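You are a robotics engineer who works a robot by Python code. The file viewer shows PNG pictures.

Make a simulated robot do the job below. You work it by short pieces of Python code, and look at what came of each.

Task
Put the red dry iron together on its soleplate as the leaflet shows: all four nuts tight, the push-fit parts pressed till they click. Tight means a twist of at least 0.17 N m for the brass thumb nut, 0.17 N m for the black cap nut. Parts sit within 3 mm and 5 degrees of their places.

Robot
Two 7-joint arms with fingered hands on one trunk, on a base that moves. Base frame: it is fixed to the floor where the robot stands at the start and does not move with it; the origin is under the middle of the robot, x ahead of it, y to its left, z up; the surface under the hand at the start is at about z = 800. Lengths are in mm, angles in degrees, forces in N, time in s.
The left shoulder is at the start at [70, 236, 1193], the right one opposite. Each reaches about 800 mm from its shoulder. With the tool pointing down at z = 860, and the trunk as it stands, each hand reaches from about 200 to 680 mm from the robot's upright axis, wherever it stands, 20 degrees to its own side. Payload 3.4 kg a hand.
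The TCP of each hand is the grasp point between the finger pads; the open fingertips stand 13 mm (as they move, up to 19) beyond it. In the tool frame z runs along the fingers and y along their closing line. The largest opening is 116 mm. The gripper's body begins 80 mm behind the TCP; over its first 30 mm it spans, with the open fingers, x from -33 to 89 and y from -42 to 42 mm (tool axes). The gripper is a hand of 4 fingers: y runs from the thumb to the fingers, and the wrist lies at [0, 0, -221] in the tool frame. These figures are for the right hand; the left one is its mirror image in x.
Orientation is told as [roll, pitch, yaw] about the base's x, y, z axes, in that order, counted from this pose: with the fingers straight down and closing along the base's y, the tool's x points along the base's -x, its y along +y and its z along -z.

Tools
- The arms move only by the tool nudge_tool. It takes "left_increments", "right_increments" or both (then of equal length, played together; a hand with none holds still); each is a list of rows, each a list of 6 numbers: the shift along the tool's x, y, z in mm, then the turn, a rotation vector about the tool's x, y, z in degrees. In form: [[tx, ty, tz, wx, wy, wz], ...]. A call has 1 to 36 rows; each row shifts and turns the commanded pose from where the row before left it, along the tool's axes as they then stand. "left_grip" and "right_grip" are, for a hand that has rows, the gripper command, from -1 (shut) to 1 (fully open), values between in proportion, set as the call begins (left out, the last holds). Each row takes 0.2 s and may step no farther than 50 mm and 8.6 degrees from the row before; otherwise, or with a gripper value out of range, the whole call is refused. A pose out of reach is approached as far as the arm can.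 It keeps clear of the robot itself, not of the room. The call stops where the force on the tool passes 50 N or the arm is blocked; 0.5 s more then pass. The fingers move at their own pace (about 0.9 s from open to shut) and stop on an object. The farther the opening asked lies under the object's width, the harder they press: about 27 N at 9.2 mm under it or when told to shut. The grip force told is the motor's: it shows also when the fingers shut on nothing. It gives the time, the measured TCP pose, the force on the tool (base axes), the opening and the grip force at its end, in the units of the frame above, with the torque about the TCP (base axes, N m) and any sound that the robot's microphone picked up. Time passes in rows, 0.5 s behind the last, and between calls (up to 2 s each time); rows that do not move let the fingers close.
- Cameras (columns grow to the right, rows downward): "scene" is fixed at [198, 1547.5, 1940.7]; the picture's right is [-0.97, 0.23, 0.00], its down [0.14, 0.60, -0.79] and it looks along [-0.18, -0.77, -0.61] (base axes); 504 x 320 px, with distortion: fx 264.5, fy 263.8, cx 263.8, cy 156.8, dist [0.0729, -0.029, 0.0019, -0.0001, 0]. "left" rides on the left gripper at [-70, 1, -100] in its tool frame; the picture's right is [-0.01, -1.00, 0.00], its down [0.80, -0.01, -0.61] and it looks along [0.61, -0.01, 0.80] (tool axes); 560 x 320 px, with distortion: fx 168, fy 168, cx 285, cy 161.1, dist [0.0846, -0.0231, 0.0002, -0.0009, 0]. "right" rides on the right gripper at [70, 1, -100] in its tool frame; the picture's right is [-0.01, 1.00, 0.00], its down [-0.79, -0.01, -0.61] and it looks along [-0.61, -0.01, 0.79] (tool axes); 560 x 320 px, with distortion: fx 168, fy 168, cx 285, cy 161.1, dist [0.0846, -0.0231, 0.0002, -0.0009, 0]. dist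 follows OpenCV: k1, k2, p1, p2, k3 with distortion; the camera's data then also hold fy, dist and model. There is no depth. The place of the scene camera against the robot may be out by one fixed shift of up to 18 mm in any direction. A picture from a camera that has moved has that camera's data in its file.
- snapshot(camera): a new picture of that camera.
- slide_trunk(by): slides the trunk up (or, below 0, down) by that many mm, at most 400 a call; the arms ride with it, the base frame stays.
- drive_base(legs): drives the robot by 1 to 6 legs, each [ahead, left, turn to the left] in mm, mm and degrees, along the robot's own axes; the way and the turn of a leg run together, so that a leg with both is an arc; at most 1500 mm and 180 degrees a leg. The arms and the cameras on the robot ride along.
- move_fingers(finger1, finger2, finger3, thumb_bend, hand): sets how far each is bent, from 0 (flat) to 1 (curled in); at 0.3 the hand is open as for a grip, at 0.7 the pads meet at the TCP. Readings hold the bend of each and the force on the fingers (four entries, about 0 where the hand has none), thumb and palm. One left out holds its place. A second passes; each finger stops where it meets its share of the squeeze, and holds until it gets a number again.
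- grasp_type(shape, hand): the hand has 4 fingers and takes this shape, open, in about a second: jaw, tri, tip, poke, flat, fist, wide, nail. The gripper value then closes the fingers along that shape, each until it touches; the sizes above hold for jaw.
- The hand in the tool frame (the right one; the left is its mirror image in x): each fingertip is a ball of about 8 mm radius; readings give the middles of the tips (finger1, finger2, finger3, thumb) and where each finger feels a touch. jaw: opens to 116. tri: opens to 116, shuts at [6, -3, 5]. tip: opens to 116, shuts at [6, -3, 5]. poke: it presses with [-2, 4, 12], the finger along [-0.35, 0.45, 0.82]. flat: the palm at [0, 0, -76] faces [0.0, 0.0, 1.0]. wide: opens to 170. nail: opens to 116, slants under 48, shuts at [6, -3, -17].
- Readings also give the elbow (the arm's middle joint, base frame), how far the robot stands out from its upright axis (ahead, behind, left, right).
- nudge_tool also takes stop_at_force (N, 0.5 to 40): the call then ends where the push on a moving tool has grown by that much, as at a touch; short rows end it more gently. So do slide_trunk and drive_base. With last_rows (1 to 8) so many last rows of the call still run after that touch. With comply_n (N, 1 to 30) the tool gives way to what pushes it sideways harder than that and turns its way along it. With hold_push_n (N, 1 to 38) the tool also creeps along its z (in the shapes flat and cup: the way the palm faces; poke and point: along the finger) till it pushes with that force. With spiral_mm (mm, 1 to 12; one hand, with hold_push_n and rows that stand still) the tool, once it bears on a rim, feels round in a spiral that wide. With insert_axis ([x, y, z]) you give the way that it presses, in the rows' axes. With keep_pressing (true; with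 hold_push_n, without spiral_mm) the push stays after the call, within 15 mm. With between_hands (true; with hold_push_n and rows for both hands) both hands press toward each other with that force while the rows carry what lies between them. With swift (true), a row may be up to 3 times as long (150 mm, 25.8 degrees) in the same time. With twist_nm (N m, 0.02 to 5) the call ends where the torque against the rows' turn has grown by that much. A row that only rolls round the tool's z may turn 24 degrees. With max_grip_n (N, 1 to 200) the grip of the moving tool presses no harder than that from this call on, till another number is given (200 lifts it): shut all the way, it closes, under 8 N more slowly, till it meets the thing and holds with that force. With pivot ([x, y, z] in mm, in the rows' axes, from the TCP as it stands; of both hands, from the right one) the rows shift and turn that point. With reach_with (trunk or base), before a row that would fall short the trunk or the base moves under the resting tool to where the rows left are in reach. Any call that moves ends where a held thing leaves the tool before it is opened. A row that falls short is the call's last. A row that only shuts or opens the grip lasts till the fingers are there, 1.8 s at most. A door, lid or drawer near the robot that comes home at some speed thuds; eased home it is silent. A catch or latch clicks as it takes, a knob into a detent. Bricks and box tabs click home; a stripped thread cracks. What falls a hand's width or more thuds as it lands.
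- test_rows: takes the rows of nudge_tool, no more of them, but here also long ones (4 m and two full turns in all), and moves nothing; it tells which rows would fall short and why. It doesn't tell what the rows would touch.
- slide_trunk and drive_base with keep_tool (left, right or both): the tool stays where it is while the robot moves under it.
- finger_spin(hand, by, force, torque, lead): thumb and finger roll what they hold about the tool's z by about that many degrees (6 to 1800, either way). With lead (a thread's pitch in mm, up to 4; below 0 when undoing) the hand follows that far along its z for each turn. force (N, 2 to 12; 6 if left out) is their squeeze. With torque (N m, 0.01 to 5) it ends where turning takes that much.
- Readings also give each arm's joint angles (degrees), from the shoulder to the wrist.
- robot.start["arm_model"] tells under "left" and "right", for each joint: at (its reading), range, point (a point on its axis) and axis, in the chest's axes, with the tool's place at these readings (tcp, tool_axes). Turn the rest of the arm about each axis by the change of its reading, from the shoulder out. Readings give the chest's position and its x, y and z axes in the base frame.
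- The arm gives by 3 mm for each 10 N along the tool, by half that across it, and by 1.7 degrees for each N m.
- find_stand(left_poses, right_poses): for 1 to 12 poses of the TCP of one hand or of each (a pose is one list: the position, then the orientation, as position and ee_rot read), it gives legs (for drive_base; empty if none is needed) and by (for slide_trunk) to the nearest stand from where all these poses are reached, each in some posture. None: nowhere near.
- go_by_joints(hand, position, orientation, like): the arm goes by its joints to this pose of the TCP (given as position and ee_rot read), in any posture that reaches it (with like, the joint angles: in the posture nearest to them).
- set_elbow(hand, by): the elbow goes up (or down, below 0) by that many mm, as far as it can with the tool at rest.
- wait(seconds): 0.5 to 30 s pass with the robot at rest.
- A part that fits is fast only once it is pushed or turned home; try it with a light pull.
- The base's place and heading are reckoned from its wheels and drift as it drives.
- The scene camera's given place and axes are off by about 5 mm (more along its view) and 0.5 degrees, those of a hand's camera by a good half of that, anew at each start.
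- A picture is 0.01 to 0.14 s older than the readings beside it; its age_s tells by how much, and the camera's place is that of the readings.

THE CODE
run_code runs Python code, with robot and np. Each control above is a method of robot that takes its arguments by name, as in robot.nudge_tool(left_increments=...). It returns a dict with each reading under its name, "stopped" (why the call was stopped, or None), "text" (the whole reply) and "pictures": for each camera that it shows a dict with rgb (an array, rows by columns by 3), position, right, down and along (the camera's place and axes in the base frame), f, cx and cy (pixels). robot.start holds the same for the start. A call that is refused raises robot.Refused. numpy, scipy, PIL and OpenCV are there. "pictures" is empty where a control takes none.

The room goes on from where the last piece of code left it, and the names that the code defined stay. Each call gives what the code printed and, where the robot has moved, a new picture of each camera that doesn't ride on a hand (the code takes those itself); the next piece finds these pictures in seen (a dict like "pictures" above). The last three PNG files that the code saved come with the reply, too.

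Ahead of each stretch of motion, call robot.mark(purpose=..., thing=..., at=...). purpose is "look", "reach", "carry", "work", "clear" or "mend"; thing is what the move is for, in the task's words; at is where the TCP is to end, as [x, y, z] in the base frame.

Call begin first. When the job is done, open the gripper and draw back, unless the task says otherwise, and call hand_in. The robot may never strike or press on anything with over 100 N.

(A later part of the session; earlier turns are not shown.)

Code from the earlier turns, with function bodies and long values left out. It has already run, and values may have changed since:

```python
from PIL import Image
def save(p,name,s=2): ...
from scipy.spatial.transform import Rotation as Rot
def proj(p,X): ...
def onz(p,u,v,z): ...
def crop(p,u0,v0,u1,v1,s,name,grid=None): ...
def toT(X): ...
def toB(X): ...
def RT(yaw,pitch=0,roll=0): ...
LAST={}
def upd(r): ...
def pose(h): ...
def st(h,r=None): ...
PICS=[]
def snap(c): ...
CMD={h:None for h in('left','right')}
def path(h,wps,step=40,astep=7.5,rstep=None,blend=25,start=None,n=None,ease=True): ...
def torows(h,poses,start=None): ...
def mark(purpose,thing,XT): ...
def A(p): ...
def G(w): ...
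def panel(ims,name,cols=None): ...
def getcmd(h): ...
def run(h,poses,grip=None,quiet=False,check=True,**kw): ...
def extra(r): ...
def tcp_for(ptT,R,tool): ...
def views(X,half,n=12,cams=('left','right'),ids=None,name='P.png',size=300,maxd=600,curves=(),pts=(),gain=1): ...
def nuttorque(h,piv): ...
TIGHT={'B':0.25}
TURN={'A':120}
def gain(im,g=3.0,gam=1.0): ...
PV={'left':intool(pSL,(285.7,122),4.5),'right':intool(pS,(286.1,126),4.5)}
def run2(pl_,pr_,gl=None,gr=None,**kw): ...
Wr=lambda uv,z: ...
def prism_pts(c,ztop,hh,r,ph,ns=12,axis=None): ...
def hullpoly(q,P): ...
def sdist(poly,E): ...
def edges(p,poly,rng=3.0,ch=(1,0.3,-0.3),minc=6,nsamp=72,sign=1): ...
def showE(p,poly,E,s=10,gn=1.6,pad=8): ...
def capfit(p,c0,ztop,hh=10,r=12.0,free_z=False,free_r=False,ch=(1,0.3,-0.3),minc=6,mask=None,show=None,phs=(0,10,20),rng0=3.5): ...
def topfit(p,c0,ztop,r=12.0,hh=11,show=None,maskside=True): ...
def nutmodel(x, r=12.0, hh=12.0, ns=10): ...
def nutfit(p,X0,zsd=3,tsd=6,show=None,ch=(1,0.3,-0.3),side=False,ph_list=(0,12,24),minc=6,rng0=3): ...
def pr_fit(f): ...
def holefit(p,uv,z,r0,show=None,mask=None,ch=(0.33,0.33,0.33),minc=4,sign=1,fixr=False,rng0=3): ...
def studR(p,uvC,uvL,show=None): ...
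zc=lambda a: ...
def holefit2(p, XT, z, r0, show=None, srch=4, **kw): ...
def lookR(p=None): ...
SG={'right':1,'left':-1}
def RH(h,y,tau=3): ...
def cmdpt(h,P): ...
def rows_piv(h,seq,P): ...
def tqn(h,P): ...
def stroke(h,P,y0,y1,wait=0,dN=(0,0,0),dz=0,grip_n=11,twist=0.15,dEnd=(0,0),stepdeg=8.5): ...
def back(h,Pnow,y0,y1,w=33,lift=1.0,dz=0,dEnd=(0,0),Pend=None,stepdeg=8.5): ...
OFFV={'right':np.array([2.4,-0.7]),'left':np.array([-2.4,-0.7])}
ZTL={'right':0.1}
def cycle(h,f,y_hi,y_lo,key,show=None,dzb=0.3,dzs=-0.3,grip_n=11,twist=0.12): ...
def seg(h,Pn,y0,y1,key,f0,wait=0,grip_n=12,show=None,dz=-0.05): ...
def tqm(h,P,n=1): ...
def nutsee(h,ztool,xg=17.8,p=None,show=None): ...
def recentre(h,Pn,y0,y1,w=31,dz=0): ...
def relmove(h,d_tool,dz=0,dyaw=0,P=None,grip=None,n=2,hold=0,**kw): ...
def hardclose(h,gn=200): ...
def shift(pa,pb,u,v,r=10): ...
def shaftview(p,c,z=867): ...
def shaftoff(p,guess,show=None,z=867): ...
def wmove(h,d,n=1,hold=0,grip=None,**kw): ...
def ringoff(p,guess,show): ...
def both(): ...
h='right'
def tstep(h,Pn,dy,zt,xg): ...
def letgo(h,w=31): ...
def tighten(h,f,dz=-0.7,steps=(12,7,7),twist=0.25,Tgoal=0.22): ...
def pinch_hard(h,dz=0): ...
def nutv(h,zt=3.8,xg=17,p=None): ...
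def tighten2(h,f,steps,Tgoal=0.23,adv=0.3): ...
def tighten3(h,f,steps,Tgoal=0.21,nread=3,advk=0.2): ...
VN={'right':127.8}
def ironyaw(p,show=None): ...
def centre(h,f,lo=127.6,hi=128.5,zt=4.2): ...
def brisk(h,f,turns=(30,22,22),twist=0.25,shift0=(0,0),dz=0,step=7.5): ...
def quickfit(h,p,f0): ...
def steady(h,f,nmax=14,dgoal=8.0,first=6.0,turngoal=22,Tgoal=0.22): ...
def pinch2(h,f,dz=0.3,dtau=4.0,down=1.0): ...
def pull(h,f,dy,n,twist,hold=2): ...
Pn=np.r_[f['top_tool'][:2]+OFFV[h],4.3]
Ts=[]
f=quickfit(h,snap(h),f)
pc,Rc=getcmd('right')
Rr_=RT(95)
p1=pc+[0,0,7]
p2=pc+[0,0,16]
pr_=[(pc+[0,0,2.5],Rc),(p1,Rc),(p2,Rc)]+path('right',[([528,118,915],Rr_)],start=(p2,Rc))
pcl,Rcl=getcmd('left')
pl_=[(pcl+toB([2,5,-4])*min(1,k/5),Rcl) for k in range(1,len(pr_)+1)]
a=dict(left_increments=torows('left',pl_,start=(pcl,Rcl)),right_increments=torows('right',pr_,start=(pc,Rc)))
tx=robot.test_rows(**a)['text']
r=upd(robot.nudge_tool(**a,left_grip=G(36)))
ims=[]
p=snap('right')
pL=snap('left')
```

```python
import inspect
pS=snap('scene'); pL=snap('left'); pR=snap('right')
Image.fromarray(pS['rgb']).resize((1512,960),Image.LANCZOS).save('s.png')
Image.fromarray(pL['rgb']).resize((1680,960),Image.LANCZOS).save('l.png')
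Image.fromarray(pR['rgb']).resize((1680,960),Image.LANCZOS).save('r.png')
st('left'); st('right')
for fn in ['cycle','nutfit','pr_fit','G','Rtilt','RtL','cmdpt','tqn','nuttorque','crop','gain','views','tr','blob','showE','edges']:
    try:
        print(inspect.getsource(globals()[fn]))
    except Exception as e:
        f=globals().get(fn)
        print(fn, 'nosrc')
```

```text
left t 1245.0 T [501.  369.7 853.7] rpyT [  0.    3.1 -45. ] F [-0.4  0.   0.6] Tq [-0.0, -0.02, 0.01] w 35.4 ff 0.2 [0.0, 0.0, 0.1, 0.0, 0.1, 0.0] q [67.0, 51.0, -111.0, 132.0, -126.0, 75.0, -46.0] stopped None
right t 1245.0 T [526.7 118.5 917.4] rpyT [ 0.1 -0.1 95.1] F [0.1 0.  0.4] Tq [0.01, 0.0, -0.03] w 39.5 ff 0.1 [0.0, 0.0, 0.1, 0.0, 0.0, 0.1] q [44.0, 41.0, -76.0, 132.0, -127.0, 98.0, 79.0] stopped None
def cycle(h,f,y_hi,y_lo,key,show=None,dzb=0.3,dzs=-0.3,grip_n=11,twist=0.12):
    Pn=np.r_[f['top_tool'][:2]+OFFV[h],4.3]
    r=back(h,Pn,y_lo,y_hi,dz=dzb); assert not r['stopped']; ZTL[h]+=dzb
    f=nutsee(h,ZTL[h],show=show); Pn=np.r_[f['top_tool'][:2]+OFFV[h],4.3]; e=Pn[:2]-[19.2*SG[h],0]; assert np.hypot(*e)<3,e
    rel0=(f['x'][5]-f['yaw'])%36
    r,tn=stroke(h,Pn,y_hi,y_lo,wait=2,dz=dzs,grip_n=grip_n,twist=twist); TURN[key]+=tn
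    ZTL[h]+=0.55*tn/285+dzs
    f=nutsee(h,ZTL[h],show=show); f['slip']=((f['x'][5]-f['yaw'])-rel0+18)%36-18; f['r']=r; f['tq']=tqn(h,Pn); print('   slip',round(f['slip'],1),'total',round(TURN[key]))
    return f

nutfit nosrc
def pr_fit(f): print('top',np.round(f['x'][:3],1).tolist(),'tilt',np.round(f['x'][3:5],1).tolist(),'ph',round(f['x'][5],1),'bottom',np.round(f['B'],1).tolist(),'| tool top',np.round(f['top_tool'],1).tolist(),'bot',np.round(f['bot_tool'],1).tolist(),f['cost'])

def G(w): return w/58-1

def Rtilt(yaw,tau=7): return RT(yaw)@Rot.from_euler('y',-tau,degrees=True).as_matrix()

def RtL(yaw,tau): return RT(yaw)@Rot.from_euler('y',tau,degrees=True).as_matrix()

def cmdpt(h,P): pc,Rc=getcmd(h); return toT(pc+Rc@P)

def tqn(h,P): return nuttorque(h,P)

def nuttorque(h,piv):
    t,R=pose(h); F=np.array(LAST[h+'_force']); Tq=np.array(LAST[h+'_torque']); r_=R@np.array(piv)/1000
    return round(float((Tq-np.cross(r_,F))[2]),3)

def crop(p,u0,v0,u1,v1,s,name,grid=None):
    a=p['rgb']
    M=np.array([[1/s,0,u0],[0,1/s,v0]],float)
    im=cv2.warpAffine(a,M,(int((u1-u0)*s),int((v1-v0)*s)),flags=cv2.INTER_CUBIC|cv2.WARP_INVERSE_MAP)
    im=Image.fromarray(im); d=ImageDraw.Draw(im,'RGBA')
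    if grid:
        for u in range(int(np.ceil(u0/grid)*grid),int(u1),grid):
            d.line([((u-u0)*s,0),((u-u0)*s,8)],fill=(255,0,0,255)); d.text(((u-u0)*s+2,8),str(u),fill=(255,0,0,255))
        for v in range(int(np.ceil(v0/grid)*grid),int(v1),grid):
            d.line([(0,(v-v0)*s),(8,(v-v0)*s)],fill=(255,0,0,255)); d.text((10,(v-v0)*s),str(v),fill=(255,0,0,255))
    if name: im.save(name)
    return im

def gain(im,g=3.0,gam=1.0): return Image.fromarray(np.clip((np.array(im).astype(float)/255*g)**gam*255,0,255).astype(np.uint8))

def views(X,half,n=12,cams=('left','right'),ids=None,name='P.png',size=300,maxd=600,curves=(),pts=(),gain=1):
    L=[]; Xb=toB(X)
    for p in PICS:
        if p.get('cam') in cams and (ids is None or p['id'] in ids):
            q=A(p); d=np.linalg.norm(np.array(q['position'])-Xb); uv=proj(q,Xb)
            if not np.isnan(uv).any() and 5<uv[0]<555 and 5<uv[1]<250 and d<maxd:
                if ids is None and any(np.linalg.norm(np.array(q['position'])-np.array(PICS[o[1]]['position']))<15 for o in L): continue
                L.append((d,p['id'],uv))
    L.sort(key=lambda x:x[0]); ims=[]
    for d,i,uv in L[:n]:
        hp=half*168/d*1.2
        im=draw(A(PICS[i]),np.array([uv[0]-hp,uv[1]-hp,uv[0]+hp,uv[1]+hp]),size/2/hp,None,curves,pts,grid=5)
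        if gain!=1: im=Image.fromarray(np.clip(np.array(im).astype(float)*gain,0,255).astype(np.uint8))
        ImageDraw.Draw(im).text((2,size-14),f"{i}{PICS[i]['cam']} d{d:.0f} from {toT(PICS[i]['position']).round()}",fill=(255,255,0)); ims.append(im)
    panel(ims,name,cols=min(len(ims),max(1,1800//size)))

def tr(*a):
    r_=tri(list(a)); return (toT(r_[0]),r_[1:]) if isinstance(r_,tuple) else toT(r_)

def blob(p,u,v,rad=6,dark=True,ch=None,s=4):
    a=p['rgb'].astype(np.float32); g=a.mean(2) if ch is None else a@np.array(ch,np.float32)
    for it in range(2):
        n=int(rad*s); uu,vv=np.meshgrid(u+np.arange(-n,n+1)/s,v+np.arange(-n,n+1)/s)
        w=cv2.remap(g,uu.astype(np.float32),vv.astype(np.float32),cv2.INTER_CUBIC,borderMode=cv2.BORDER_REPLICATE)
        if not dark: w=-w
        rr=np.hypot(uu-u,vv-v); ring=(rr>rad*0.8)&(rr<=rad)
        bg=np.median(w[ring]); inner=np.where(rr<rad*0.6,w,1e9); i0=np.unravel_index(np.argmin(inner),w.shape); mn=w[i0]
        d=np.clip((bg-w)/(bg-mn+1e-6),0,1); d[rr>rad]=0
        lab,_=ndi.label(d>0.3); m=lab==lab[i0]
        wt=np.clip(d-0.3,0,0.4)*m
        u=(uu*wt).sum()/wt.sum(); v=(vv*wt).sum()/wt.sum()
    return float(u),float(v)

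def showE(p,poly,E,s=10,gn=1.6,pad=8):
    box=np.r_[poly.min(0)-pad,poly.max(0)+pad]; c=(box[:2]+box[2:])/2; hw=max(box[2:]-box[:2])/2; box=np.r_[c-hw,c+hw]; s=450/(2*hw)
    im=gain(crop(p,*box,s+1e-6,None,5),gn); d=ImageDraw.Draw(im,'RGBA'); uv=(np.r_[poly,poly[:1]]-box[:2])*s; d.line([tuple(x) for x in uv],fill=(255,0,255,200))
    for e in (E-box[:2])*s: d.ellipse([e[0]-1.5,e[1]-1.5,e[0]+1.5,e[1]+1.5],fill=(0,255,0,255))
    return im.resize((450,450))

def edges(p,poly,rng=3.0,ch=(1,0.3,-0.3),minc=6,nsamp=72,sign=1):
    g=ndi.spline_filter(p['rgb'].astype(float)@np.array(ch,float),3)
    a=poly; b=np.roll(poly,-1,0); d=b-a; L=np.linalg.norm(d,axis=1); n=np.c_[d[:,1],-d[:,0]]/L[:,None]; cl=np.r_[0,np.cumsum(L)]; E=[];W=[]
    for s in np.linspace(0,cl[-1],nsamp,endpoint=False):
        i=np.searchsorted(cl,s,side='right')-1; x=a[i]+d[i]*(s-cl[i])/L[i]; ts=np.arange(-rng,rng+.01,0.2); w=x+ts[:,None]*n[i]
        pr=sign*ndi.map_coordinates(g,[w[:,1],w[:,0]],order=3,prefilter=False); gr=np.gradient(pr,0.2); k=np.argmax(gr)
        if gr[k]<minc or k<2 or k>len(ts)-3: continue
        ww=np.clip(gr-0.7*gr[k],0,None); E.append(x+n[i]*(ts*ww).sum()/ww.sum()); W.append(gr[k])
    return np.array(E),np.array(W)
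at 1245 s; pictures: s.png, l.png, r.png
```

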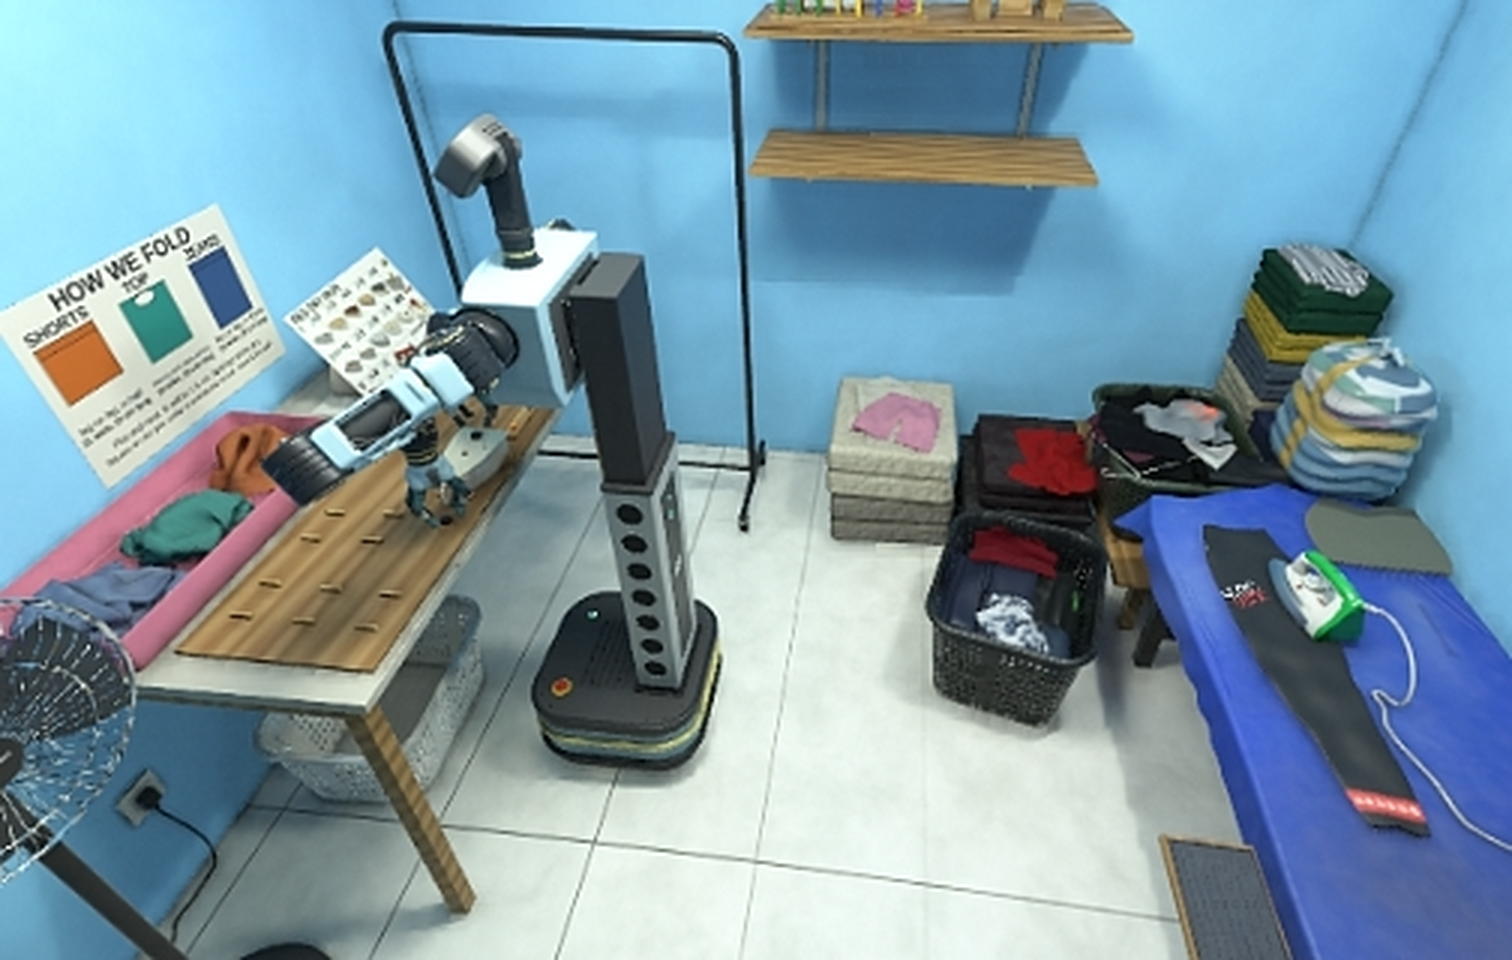

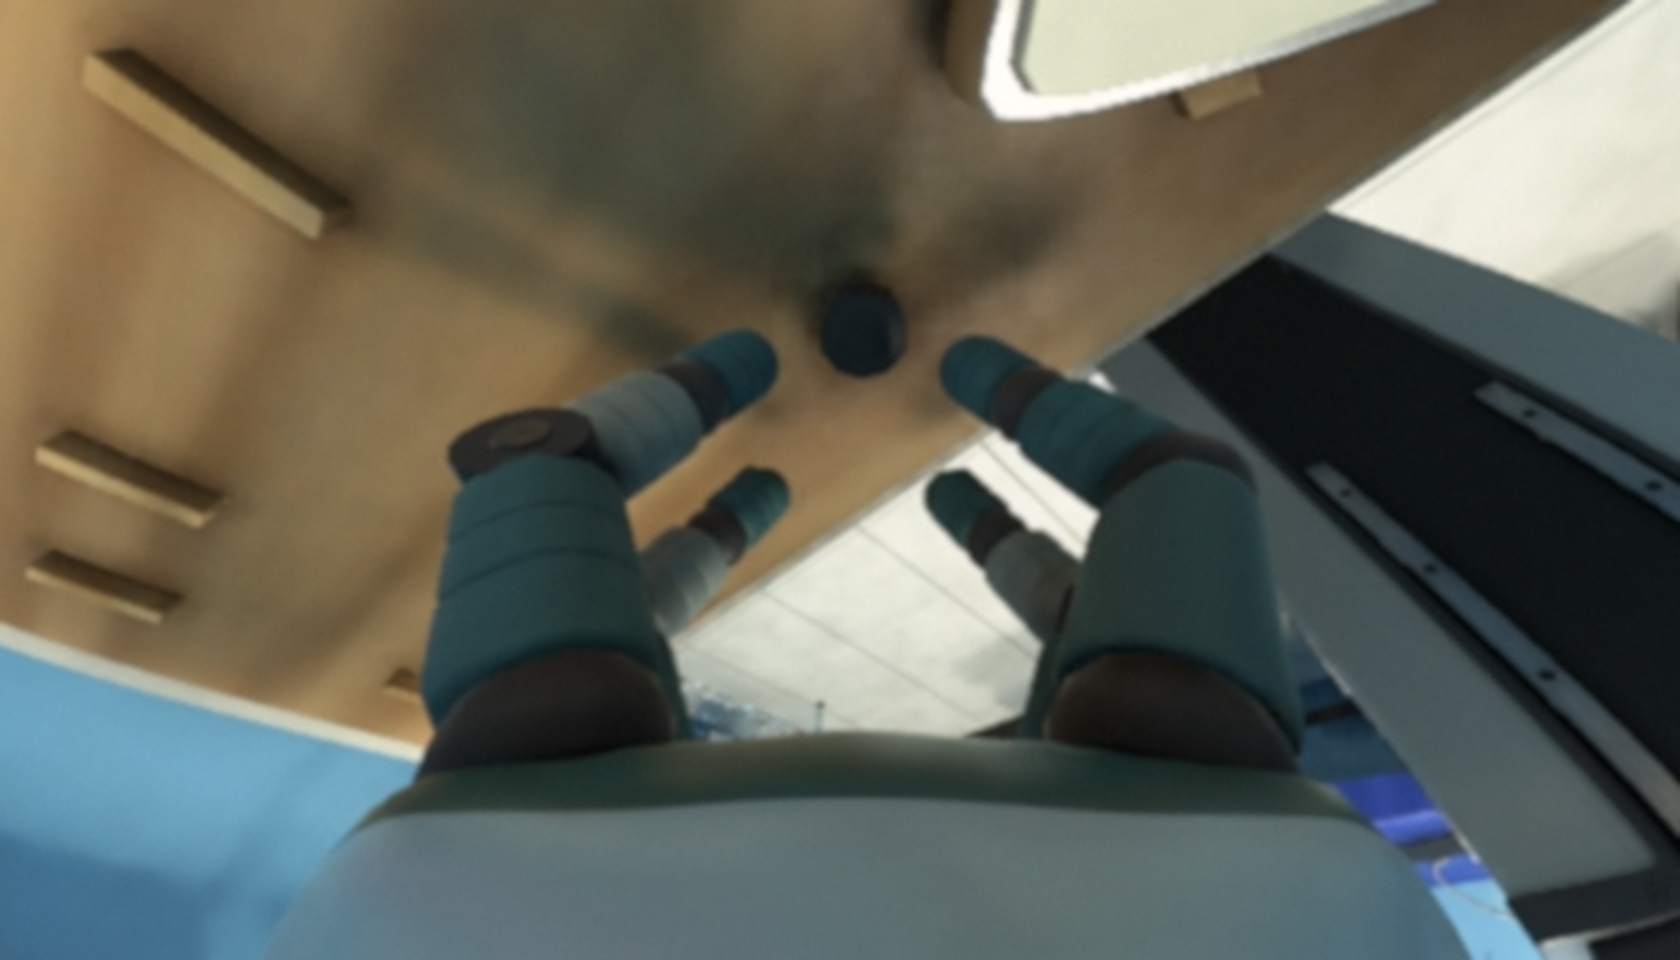

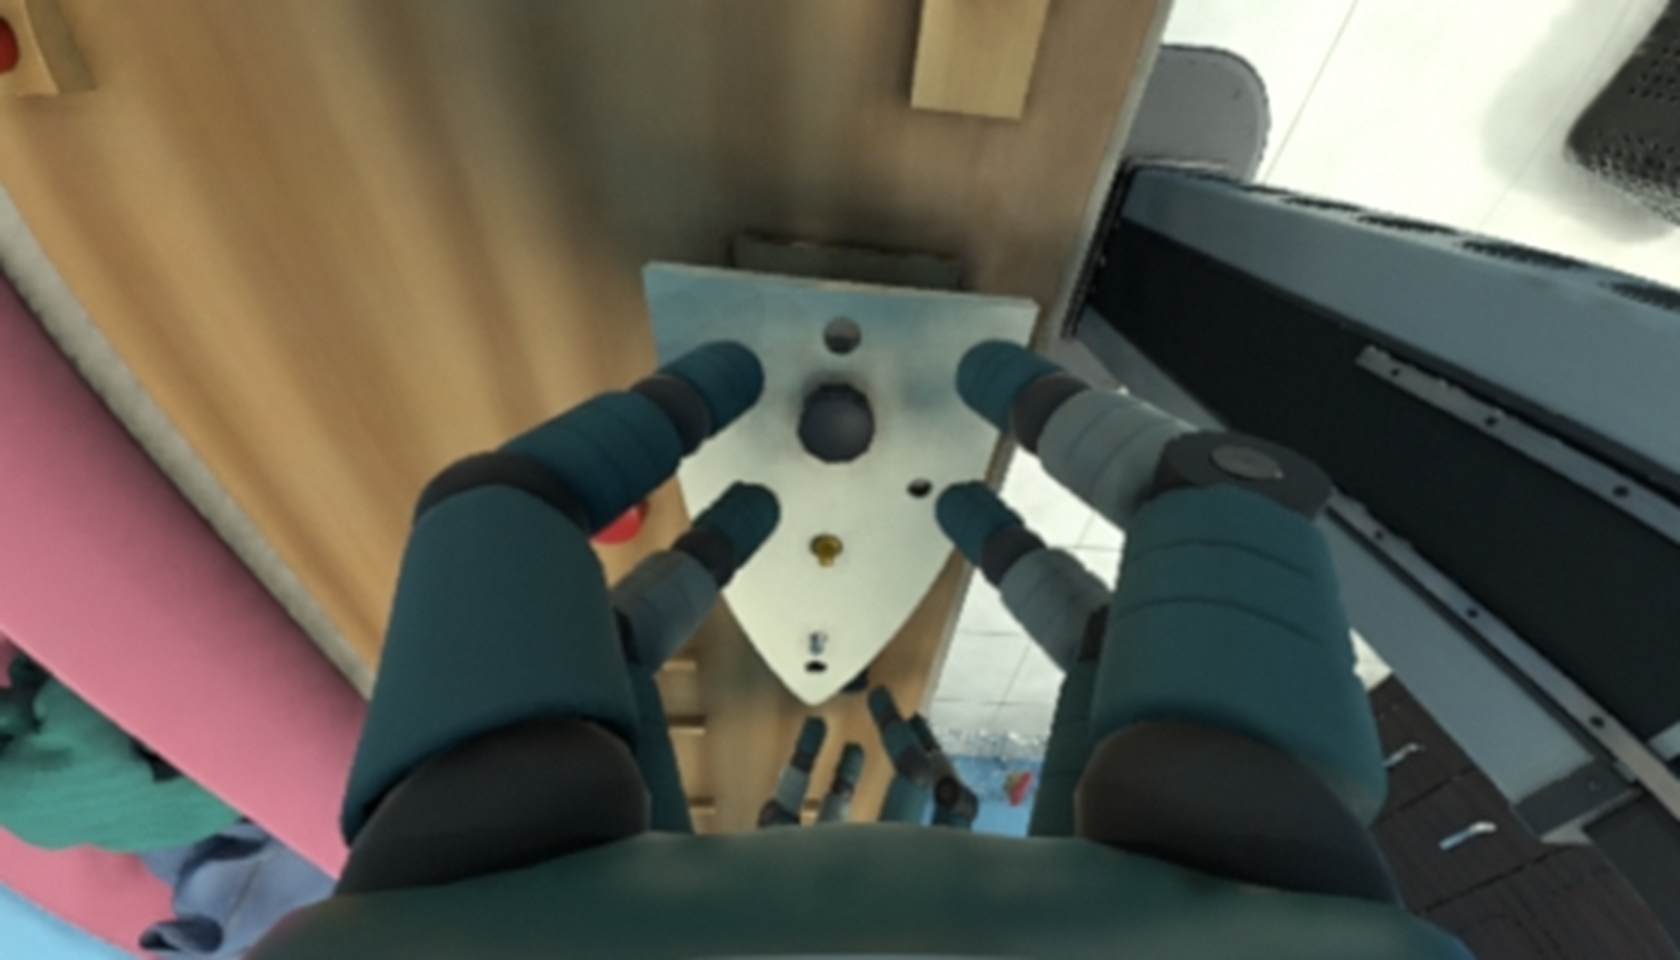

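```python
h='left'
ims=[]
f=nutfit(pL,[513,358,824],show=ims); pr_fit(f); print(f.keys())
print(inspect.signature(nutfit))
panel(ims,'P.png')
print(ZTL,VN,TURN,OFFV,PV,SG)
print(cmdpt('left',np.array([-19.2,0,4.3])))
```

```text
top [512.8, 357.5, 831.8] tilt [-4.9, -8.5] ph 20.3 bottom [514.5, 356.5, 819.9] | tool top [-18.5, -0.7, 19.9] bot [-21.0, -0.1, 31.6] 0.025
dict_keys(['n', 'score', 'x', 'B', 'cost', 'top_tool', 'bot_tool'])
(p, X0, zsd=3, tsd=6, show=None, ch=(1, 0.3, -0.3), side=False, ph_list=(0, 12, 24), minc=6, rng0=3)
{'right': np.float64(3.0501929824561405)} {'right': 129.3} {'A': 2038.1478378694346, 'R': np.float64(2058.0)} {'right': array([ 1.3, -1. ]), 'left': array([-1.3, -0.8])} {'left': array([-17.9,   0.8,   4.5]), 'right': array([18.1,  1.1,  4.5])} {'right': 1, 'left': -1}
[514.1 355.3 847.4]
at 1245 s; pictures: scene, P.png
```

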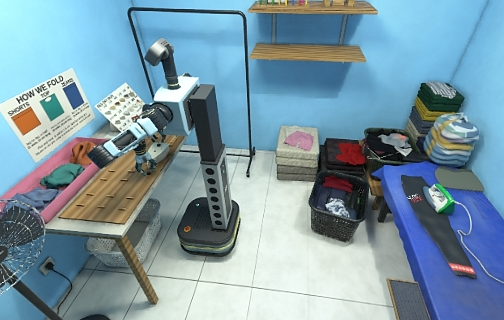

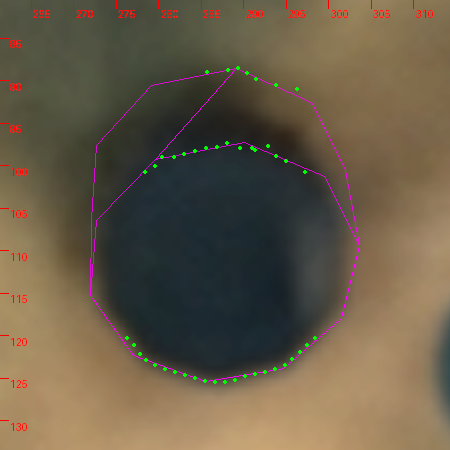

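```python
ims=[]
for X0 in ([513,358,824],[510,361,824],[507,364,824]):
    f=nutfit(pL,X0,show=ims,zsd=0.3,tsd=0.3); pr_fit(f); print(f['n'],f['score'])
ims.append(gain(crop(pL,265,85,310,130,10,None,5),2.5,0.8))
panel(ims,'P.png')
print(toT(onz(A(pL),287,111,824)))
```

```text
top [514.1, 356.4, 832.8] tilt [-0.0, 0.0] ph 26.1 bottom [514.1, 356.4, 820.8] | tool top [-20.1, -0.5, 18.9] bot [-20.7, -0.5, 30.8] 0.037
35 0.0013471559074842675
top [509.0, 361.1, 820.0] tilt [2.8, 0.1] ph 23.7 bottom [508.9, 361.7, 808.1] | tool top [-13.8, -0.8, 31.9] bot [-14.0, -0.3, 43.9] 0.023
54 0.0006073742132669743
top [509.0, 361.5, 820.0] tilt [0.2, 0.2] ph 26.8 bottom [509.0, 361.5, 808.0] | tool top [-13.6, -0.5, 32.0] bot [-14.2, -0.4, 44.0] 0.022
50 0.0006327679524437618
[511.3 359.4 824. ]
at 1245 s; pictures: P.png
```

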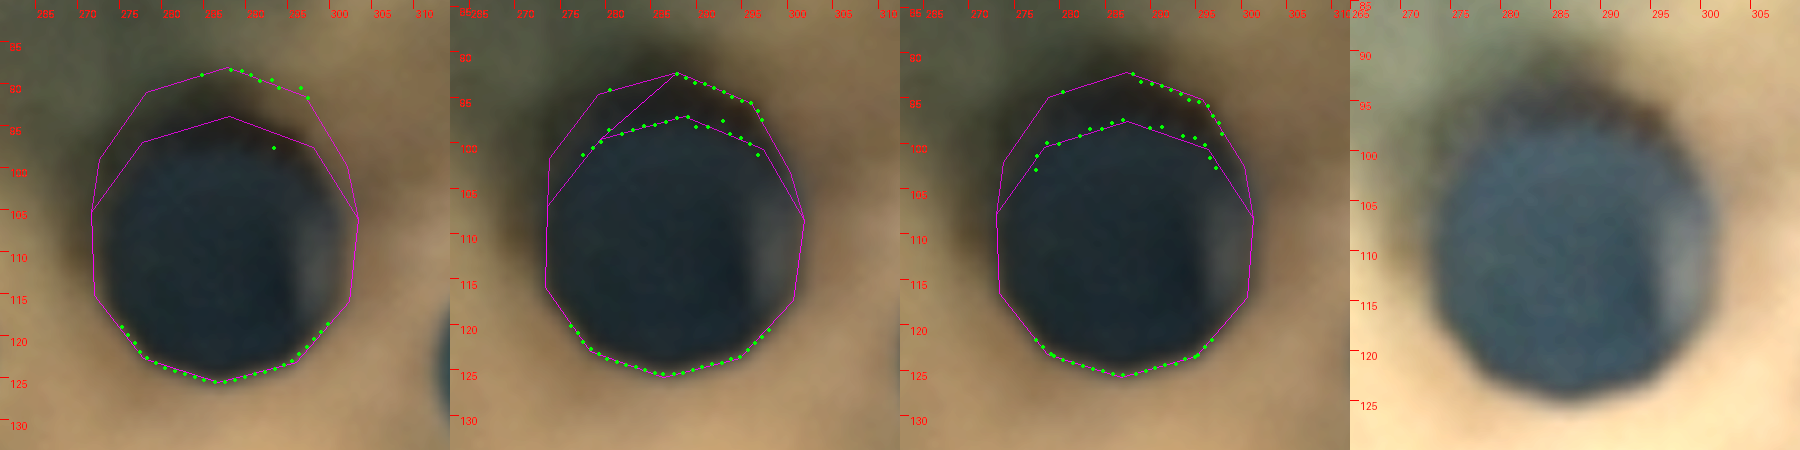

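```python
views([501,30,835],35,n=12,name='P.png',size=300)
views([501,-60,845],45,n=12,name='P2.png',size=300)
views([645,235,820],35,n=12,name='P3.png',size=300)
print(len(PICS))
```

```text
659
at 1245 s; pictures: P.png, P2.png, P3.png
```

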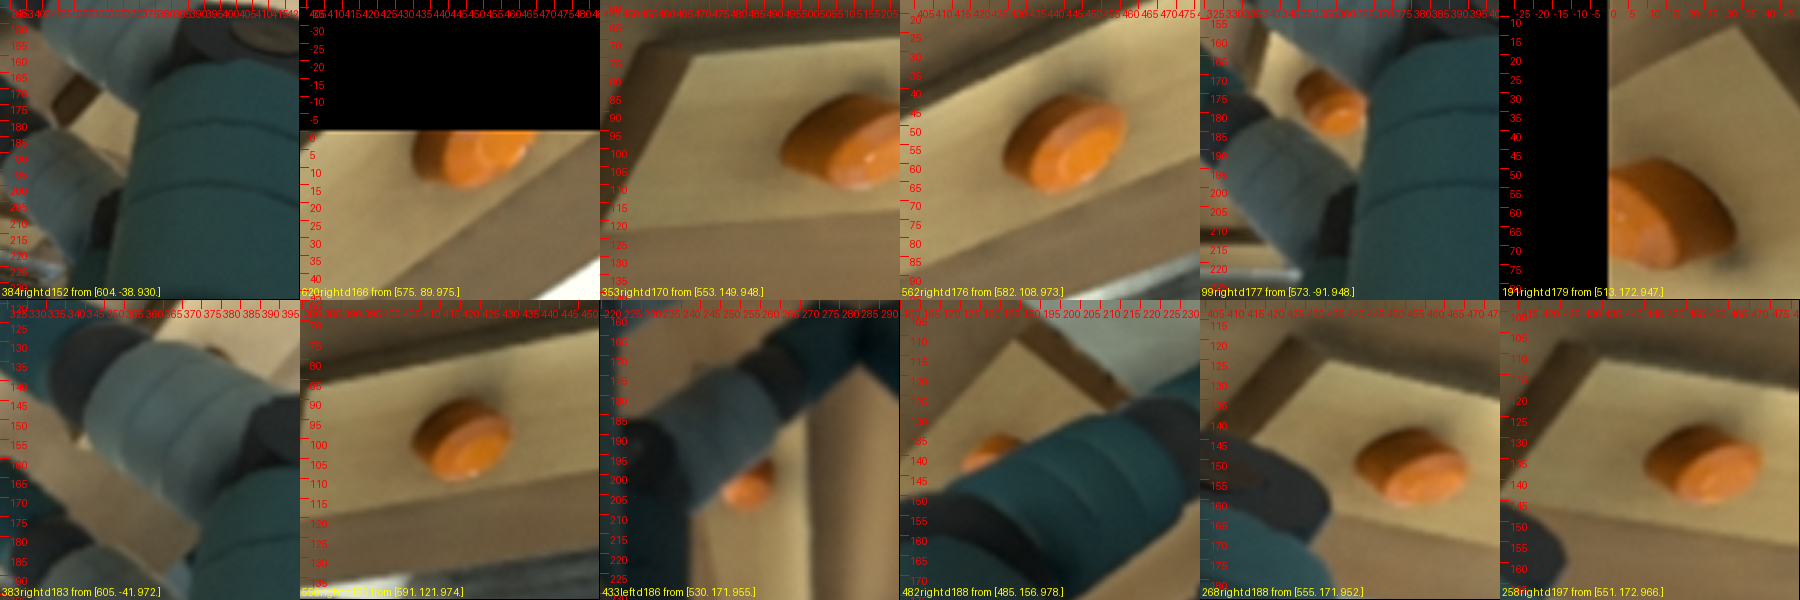

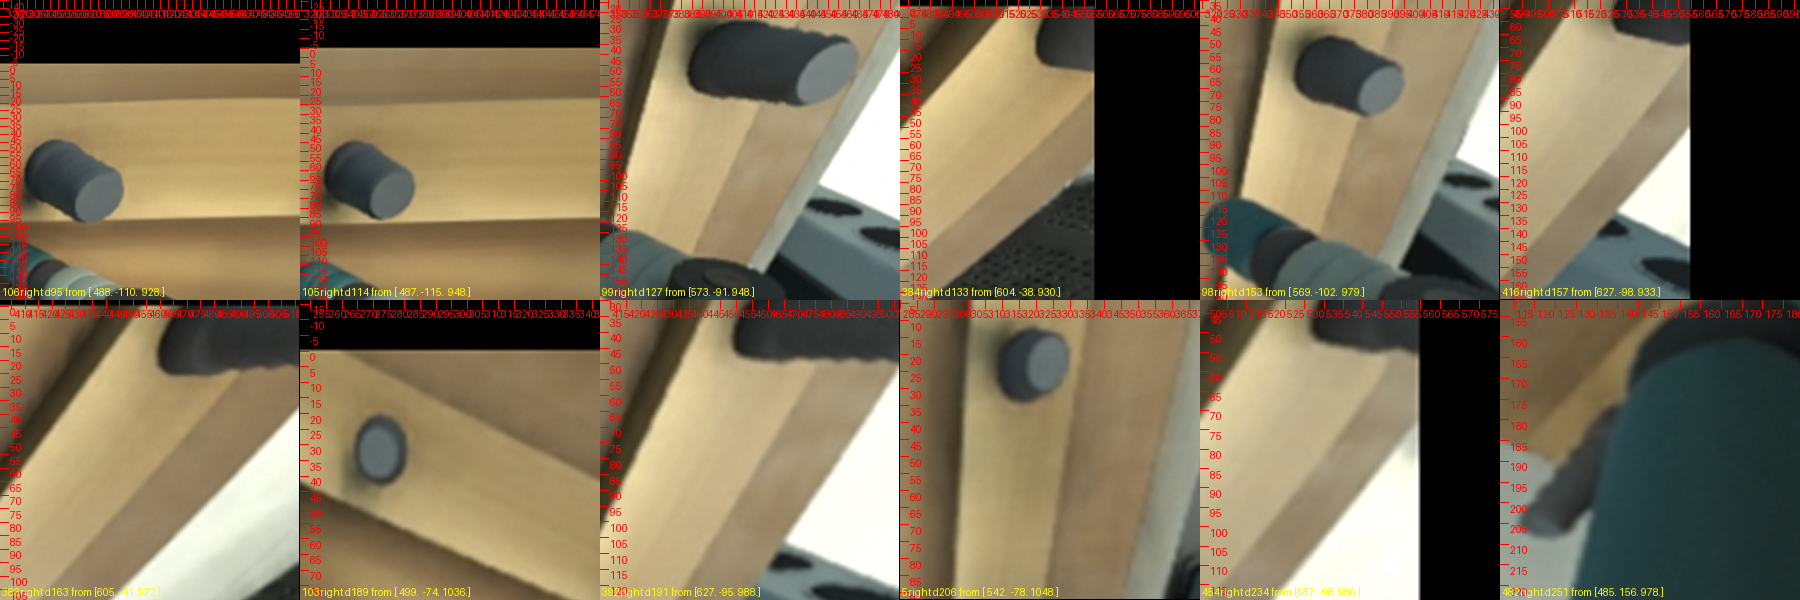

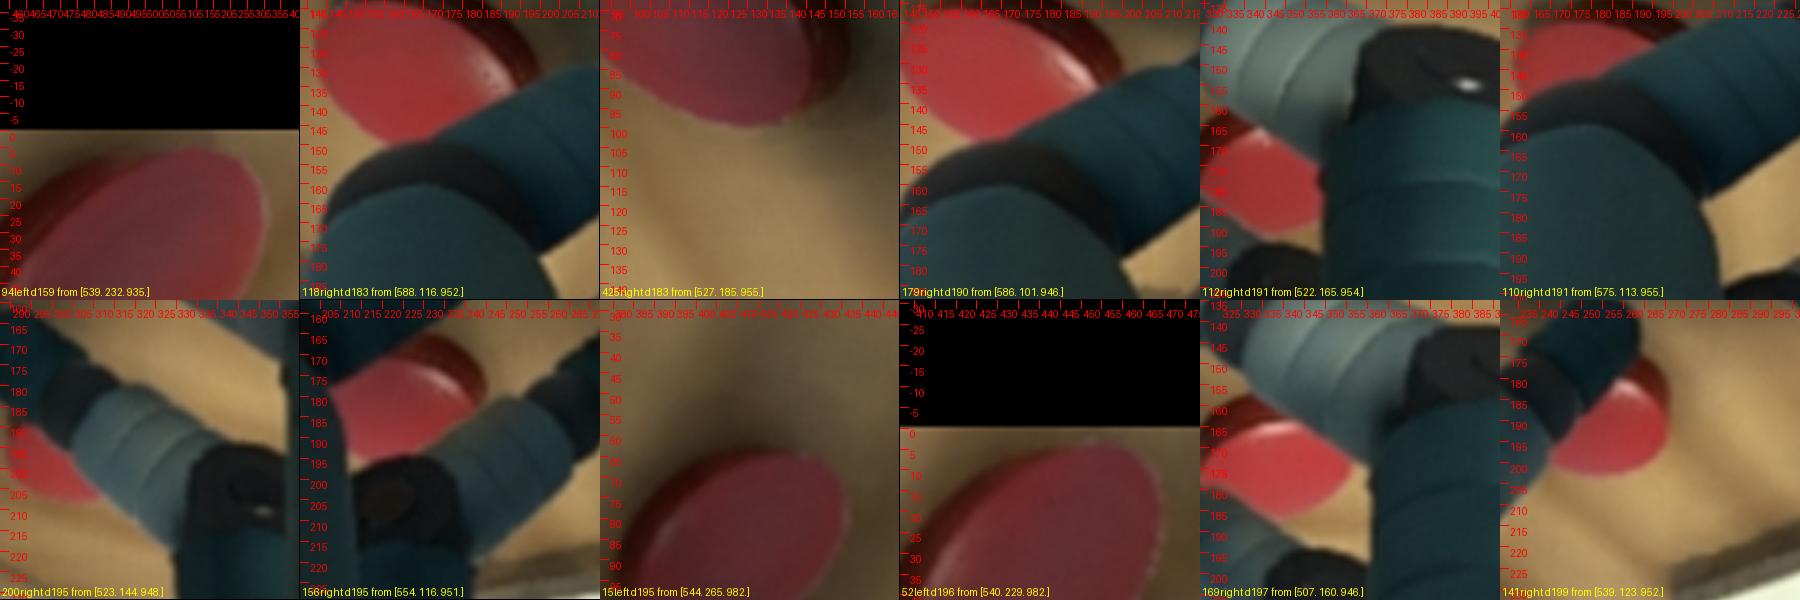

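```python
h='left'
RL_=RH('left',-45); XL=tcp_for([510.8,360.2,835.5],RL_,[-17.9,0.8,4.3])
RR_=RH('right',180,0); XR=tcp_for([503,38,880],RR_,[18.1,1.1,4.3])
pl_=path('left',[(XL,RL_)],n=4); pr_=path('right',[(XR+[15,25,30],RH('right',160,0)),(XR,RR_)])
print(len(pl_),len(pr_),XL,XR)
mark('reach','second black cap nut (left hand); orange lamp (right hand)',XL)
r=run2(pl_,pr_,gl=G(35),gr=G(32))
pL=snap('left'); pR=snap('right'); ims=[]
f=nutfit(pL,[510.8,360.2,823],show=ims,zsd=0.3,tsd=0.3); pr_fit(f); print(f['n'],f['score'])
ims.append(gain(crop(pL,265,100,310,145,10,None,5),2.5,0.8)); panel(ims,'P.png')
Image.fromarray(pR['rgb']).resize((1680,960),Image.LANCZOS).save('r.png')
print(cmdpt('left',np.array([-19.2,0,4.3])))
```

```text
4 12 [497.8 372.1 840.7] [484.9  39.1 884.3]
left t 1247.9 T [498.1 370.6 838.8] rpyT [  0.1   3.1 -45. ] F [-0.1 -0.3  0.3] Tq [0.0, 0.0, 0.04] w 35.4 ff 0.1 [0.0, 0.0, 0.0, 0.0, 0.1, 0.0] q [66.0, 51.0, -112.0, 130.0, -128.0, 73.0, -46.0] stopped None
right t 1247.9 T [488.1  37.8 883.4] rpyT [ -0.2  -0.2 179.9] F [0.6 0.3 0.4] Tq [-0.05, -0.03, -0.02] w 32.1 ff 0.1 [0.0, 0.0, 0.1, 0.0, 0.0, 0.0] q [49.0, 62.0, -92.0, 141.0, -131.0, 82.0, -8.0] stopped None
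top [508.9, 358.8, 823.0] tilt [0.0, 0.0] ph 23.4 bottom [508.9, 358.8, 811.0] | tool top [-16.1, -0.1, 16.4] bot [-16.7, -0.1, 28.4] 0.02
45 0.0006699968405148681
[510.9 357.9 834.2]
at 1248 s; pictures: scene, P.png, r.png
```

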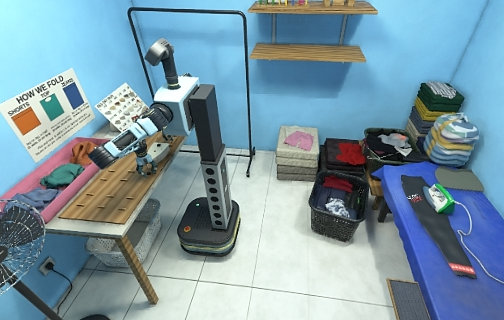

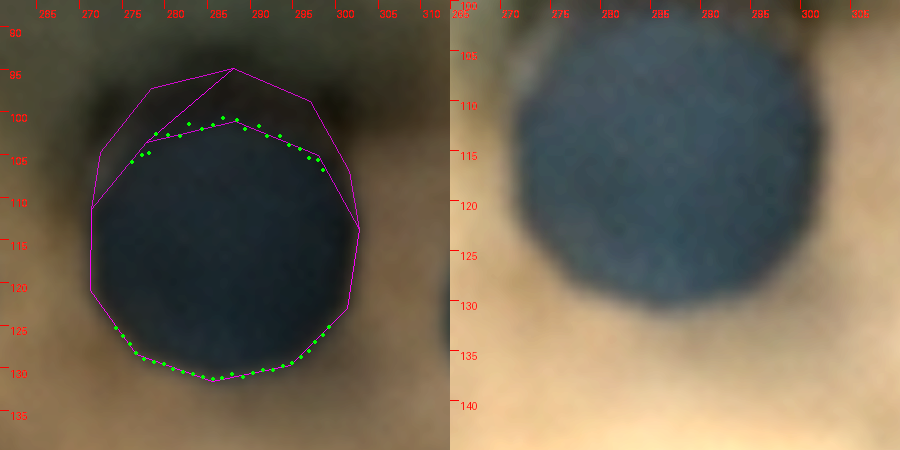

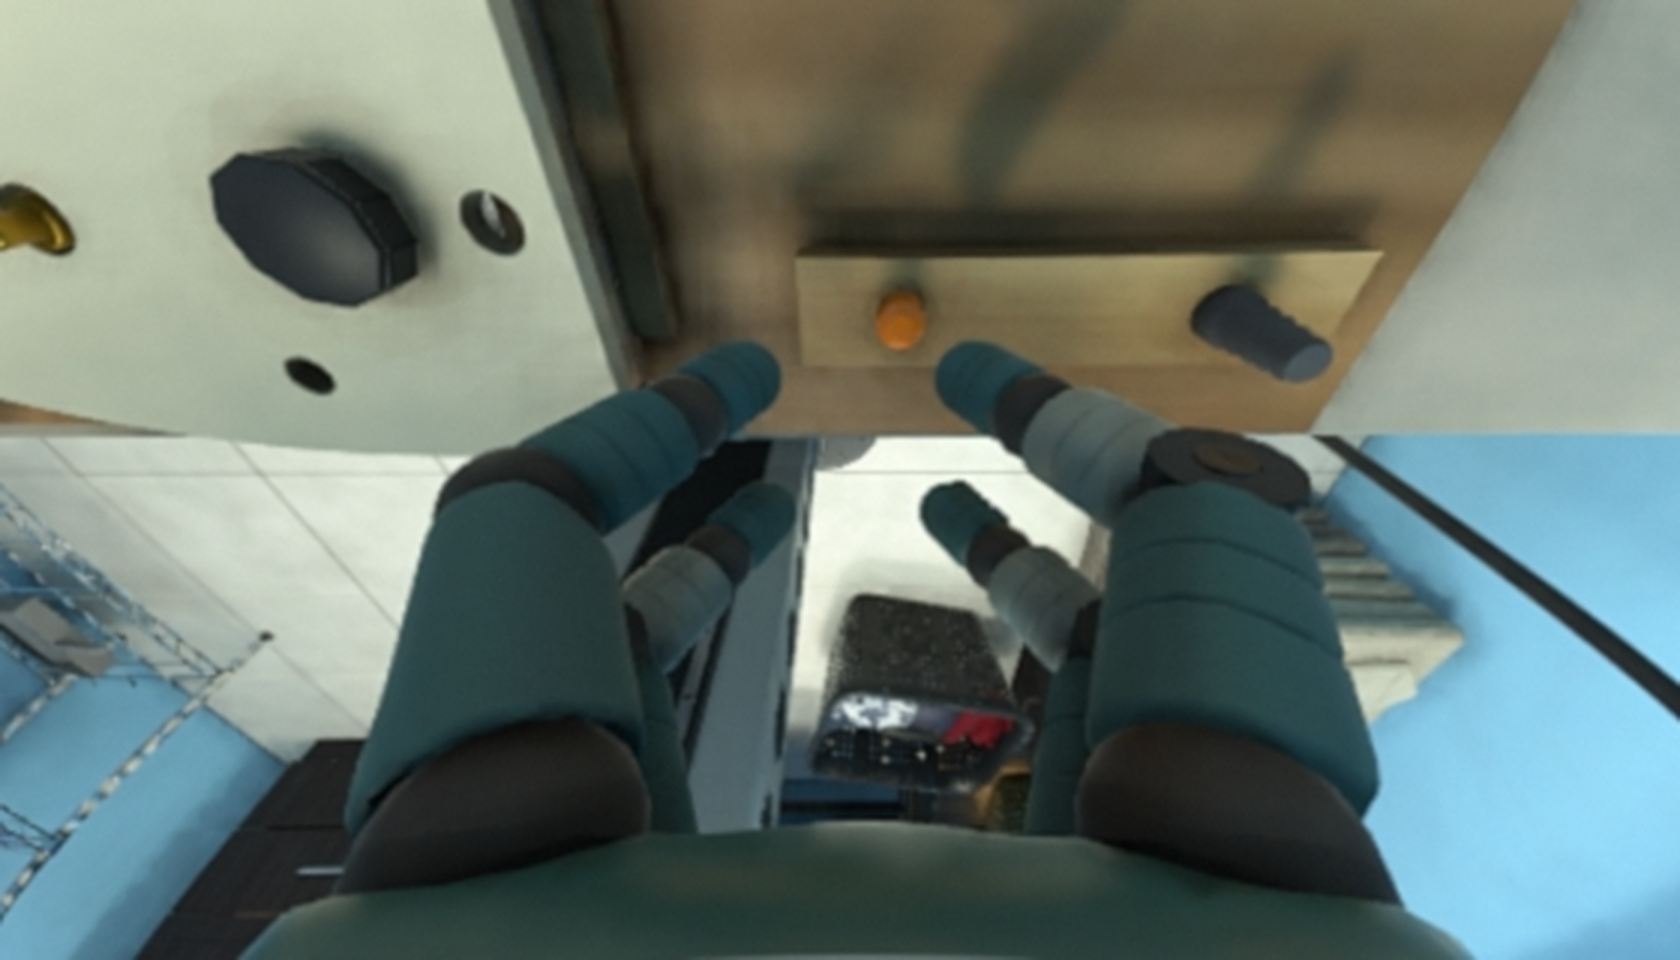

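```python
h='left'
mark('reach','second black cap nut',[496.5,371.5,826.5])
pc,Rc=getcmd(h); d=Rc@np.array([2.0,-0.8,0]); d[2]=0
poses=[(pc+d*0.6+[0,0,-4],Rc),(pc+d+[0,0,-8],Rc),(pc+d+[0,0,-10],Rc),(pc+d+[0,0,-11.5],Rc),(pc+d+[0,0,-12.7],Rc)]
r=upd(robot.nudge_tool(left_increments=torows(h,poses,start=(pc,Rc)),stop_at_force=2.0)); CMD[h]=None; st(h); extra(r)
pL=snap('left'); ims=[]
f=nutfit(pL,[508.9,358.8,823],show=ims,zsd=0.3,tsd=0.3); pr_fit(f); print(f['n'],f['score'], proj(A(pL),toB(f['x'][:3])))
ims.append(gain(crop(pL,255,95,315,155,7.5,None,5),2.5,0.8)); panel(ims,'P.png')
print(cmdpt('left',np.array([-19.2,0,4.3])))
```

```text
left t 1249.3 T [494.7 372.9 827.8] rpyT [  0.    3.1 -45. ] F [-0.6 -0.2  0.4] Tq [-0.01, -0.0, 0.02] w 35.4 ff 0.0 [0.6, 0.0, 0.0, 0.0, 0.1, 0.1] q [64.0, 51.0, -113.0, 129.0, -130.0, 72.0, -46.0] stopped None
top [509.1, 358.6, 824.7] tilt [-0.0, 0.0] ph 24.4 bottom [509.1, 358.5, 812.7] | tool top [-19.8, 0.8, 3.2] bot [-20.4, 0.8, 15.2] 0.022
48 0.0006612802332055722 [285.6 120.2]
[508.9 358.6 821.5]
at 1249 s; pictures: scene, P.png
```

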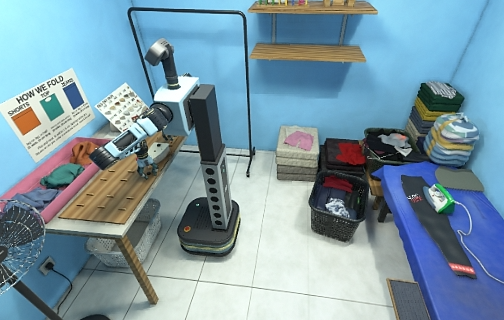

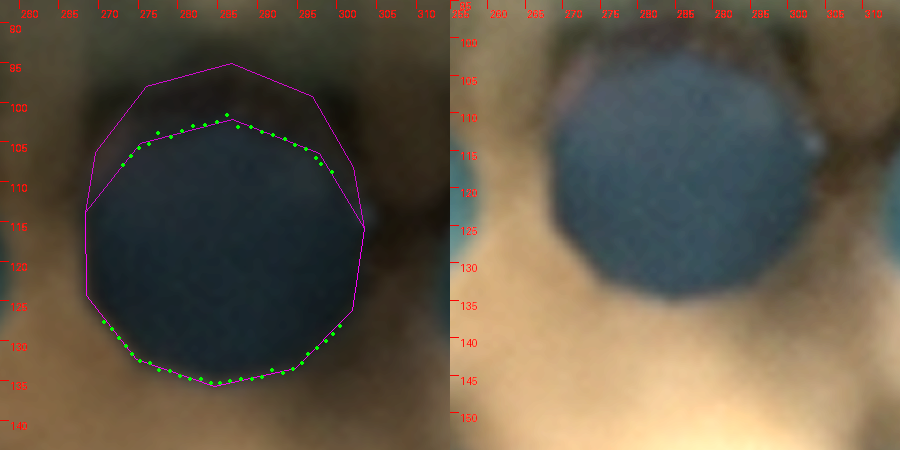

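```python
h='left'
relmove(h,[-1.3,0],dz=0.0,n=1,hold=1)
pL=snap('left'); f=nutfit(pL,[509.1,358.6,824],zsd=0.3,tsd=0.3); pr_fit(f); uv=proj(A(pL),toB(f['x'][:3])); print(uv)
if 121<uv[1]<125.5:
    r=upd(robot.nudge_tool(left_increments=[[0]*6]*3,left_grip=-1,max_grip_n=10)); CMD[h]=None; st(h); extra(r)
    pL=snap('left'); ims=[]
    f=nutfit(pL,f['x'][:3],show=ims,zsd=0.3,tsd=2); pr_fit(f); print(f['n'],f['score'], proj(A(pL),toB(f['x'][:3])),LAST['left_fingertips'])
    ims.append(gain(crop(pL,255,95,315,155,7.5,None,5),2.5,0.8)); panel(ims,'P.png')
```

```text
left t 1250.1 T [497.  371.9 827.6] rpyT [  0.    3.1 -45. ] F [-0.3  0.1  0.7] Tq [-0.0, 0.01, -0.02] w 35.3 ff 0.0 [0.0, 0.0, 0.0, 0.0, 0.3, 0.0] q [64.0, 50.0, -113.0, 129.0, -130.0, 72.0, -46.0] stopped None
top [509.5, 359.3, 824.0] tilt [0.1, -2.4] ph 23.0 bottom [510.0, 359.3, 812.0] | tool top [-18.6, 0.8, 2.2] bot [-19.5, 1.2, 14.1] 0.028
[285.6 122.6]
left t 1252.0 T [496.6 371.6 827.4] rpyT [  0.    3.1 -45. ] F [-0.5  0.2  0.5] Tq [-0.05, -0.02, -0.03] w 11.8 ff 7.4 [7.3, 0.0, 0.0, 0.0, 7.7, 0.0] q [64.0, 50.0, -113.0, 129.0, -130.0, 72.0, -46.0] stopped None
top [511.0, 360.2, 824.0] tilt [-0.4, 0.3] ph 25.5 bottom [510.9, 360.2, 812.0] | tool top [-19.1, 3.1, 2.0] bot [-19.8, 3.0, 14.0] 0.019
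44 0.0006683037673704803 [282.2 121.9] [[-18.7, 19.4, 3.7], [19.4, 6.4, 3.9], [18.8, -6.1, 4.2], [-18.2, -15.5, 3.7]]
at 1252 s; pictures: scene, P.png
```

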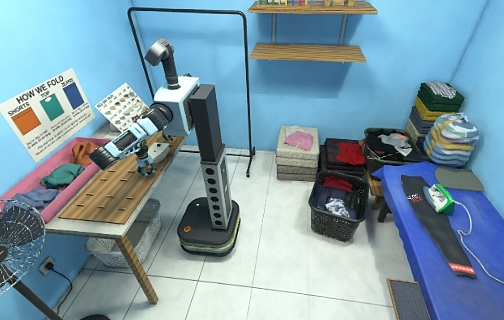

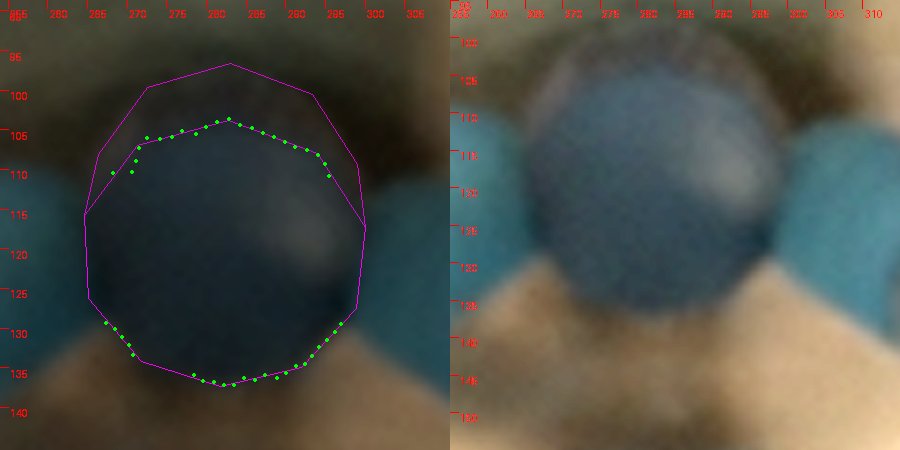

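```python
h='left'
NT=np.array([-19.0,3.0,2.3])
t,R=pose(h); N0_=toT(t+R@NT); print(N0_)
STUD=np.array([534.5,255.5])
wps=[(N0_+[0,0,10],-45,8),(N0_+[0,0,50],-40,25),([515,345,900],-10,40),([526,295,912],60,40),([STUD[0],STUD[1]+3,911],130,40),([STUD[0],STUD[1],909],148,40)]
W=[(tcp_for(x,RH(h,y),NT),RH(h,y),s) for x,y,s in wps]
ps=path(h,W,astep=8.0); print(len(ps))
mark('carry','second black cap nut',W[-1][0])
r=run(h,ps)
pL=snap('left'); Image.fromarray(pL['rgb']).resize((1680,960),Image.LANCZOS).save('l.png')
crop(pL,235,60,335,160,9,'c.png',10)
```

```text
[512.1 360.4 824.1]
27
left t 1258.1 T [552.2 247.8 914. ] rpyT [ -0.1   2.9 147.9] F [ 0.6 -0.6  0.3] Tq [-0.02, -0.02, 0.02] w 10.7 ff 4.6 [3.7, 0.0, 0.0, 0.0, 3.6, 0.1] q [46.0, 28.0, -77.0, 122.0, -131.0, 100.0, 143.0] stopped None
at 1258 s; pictures: scene, l.png, c.png
```

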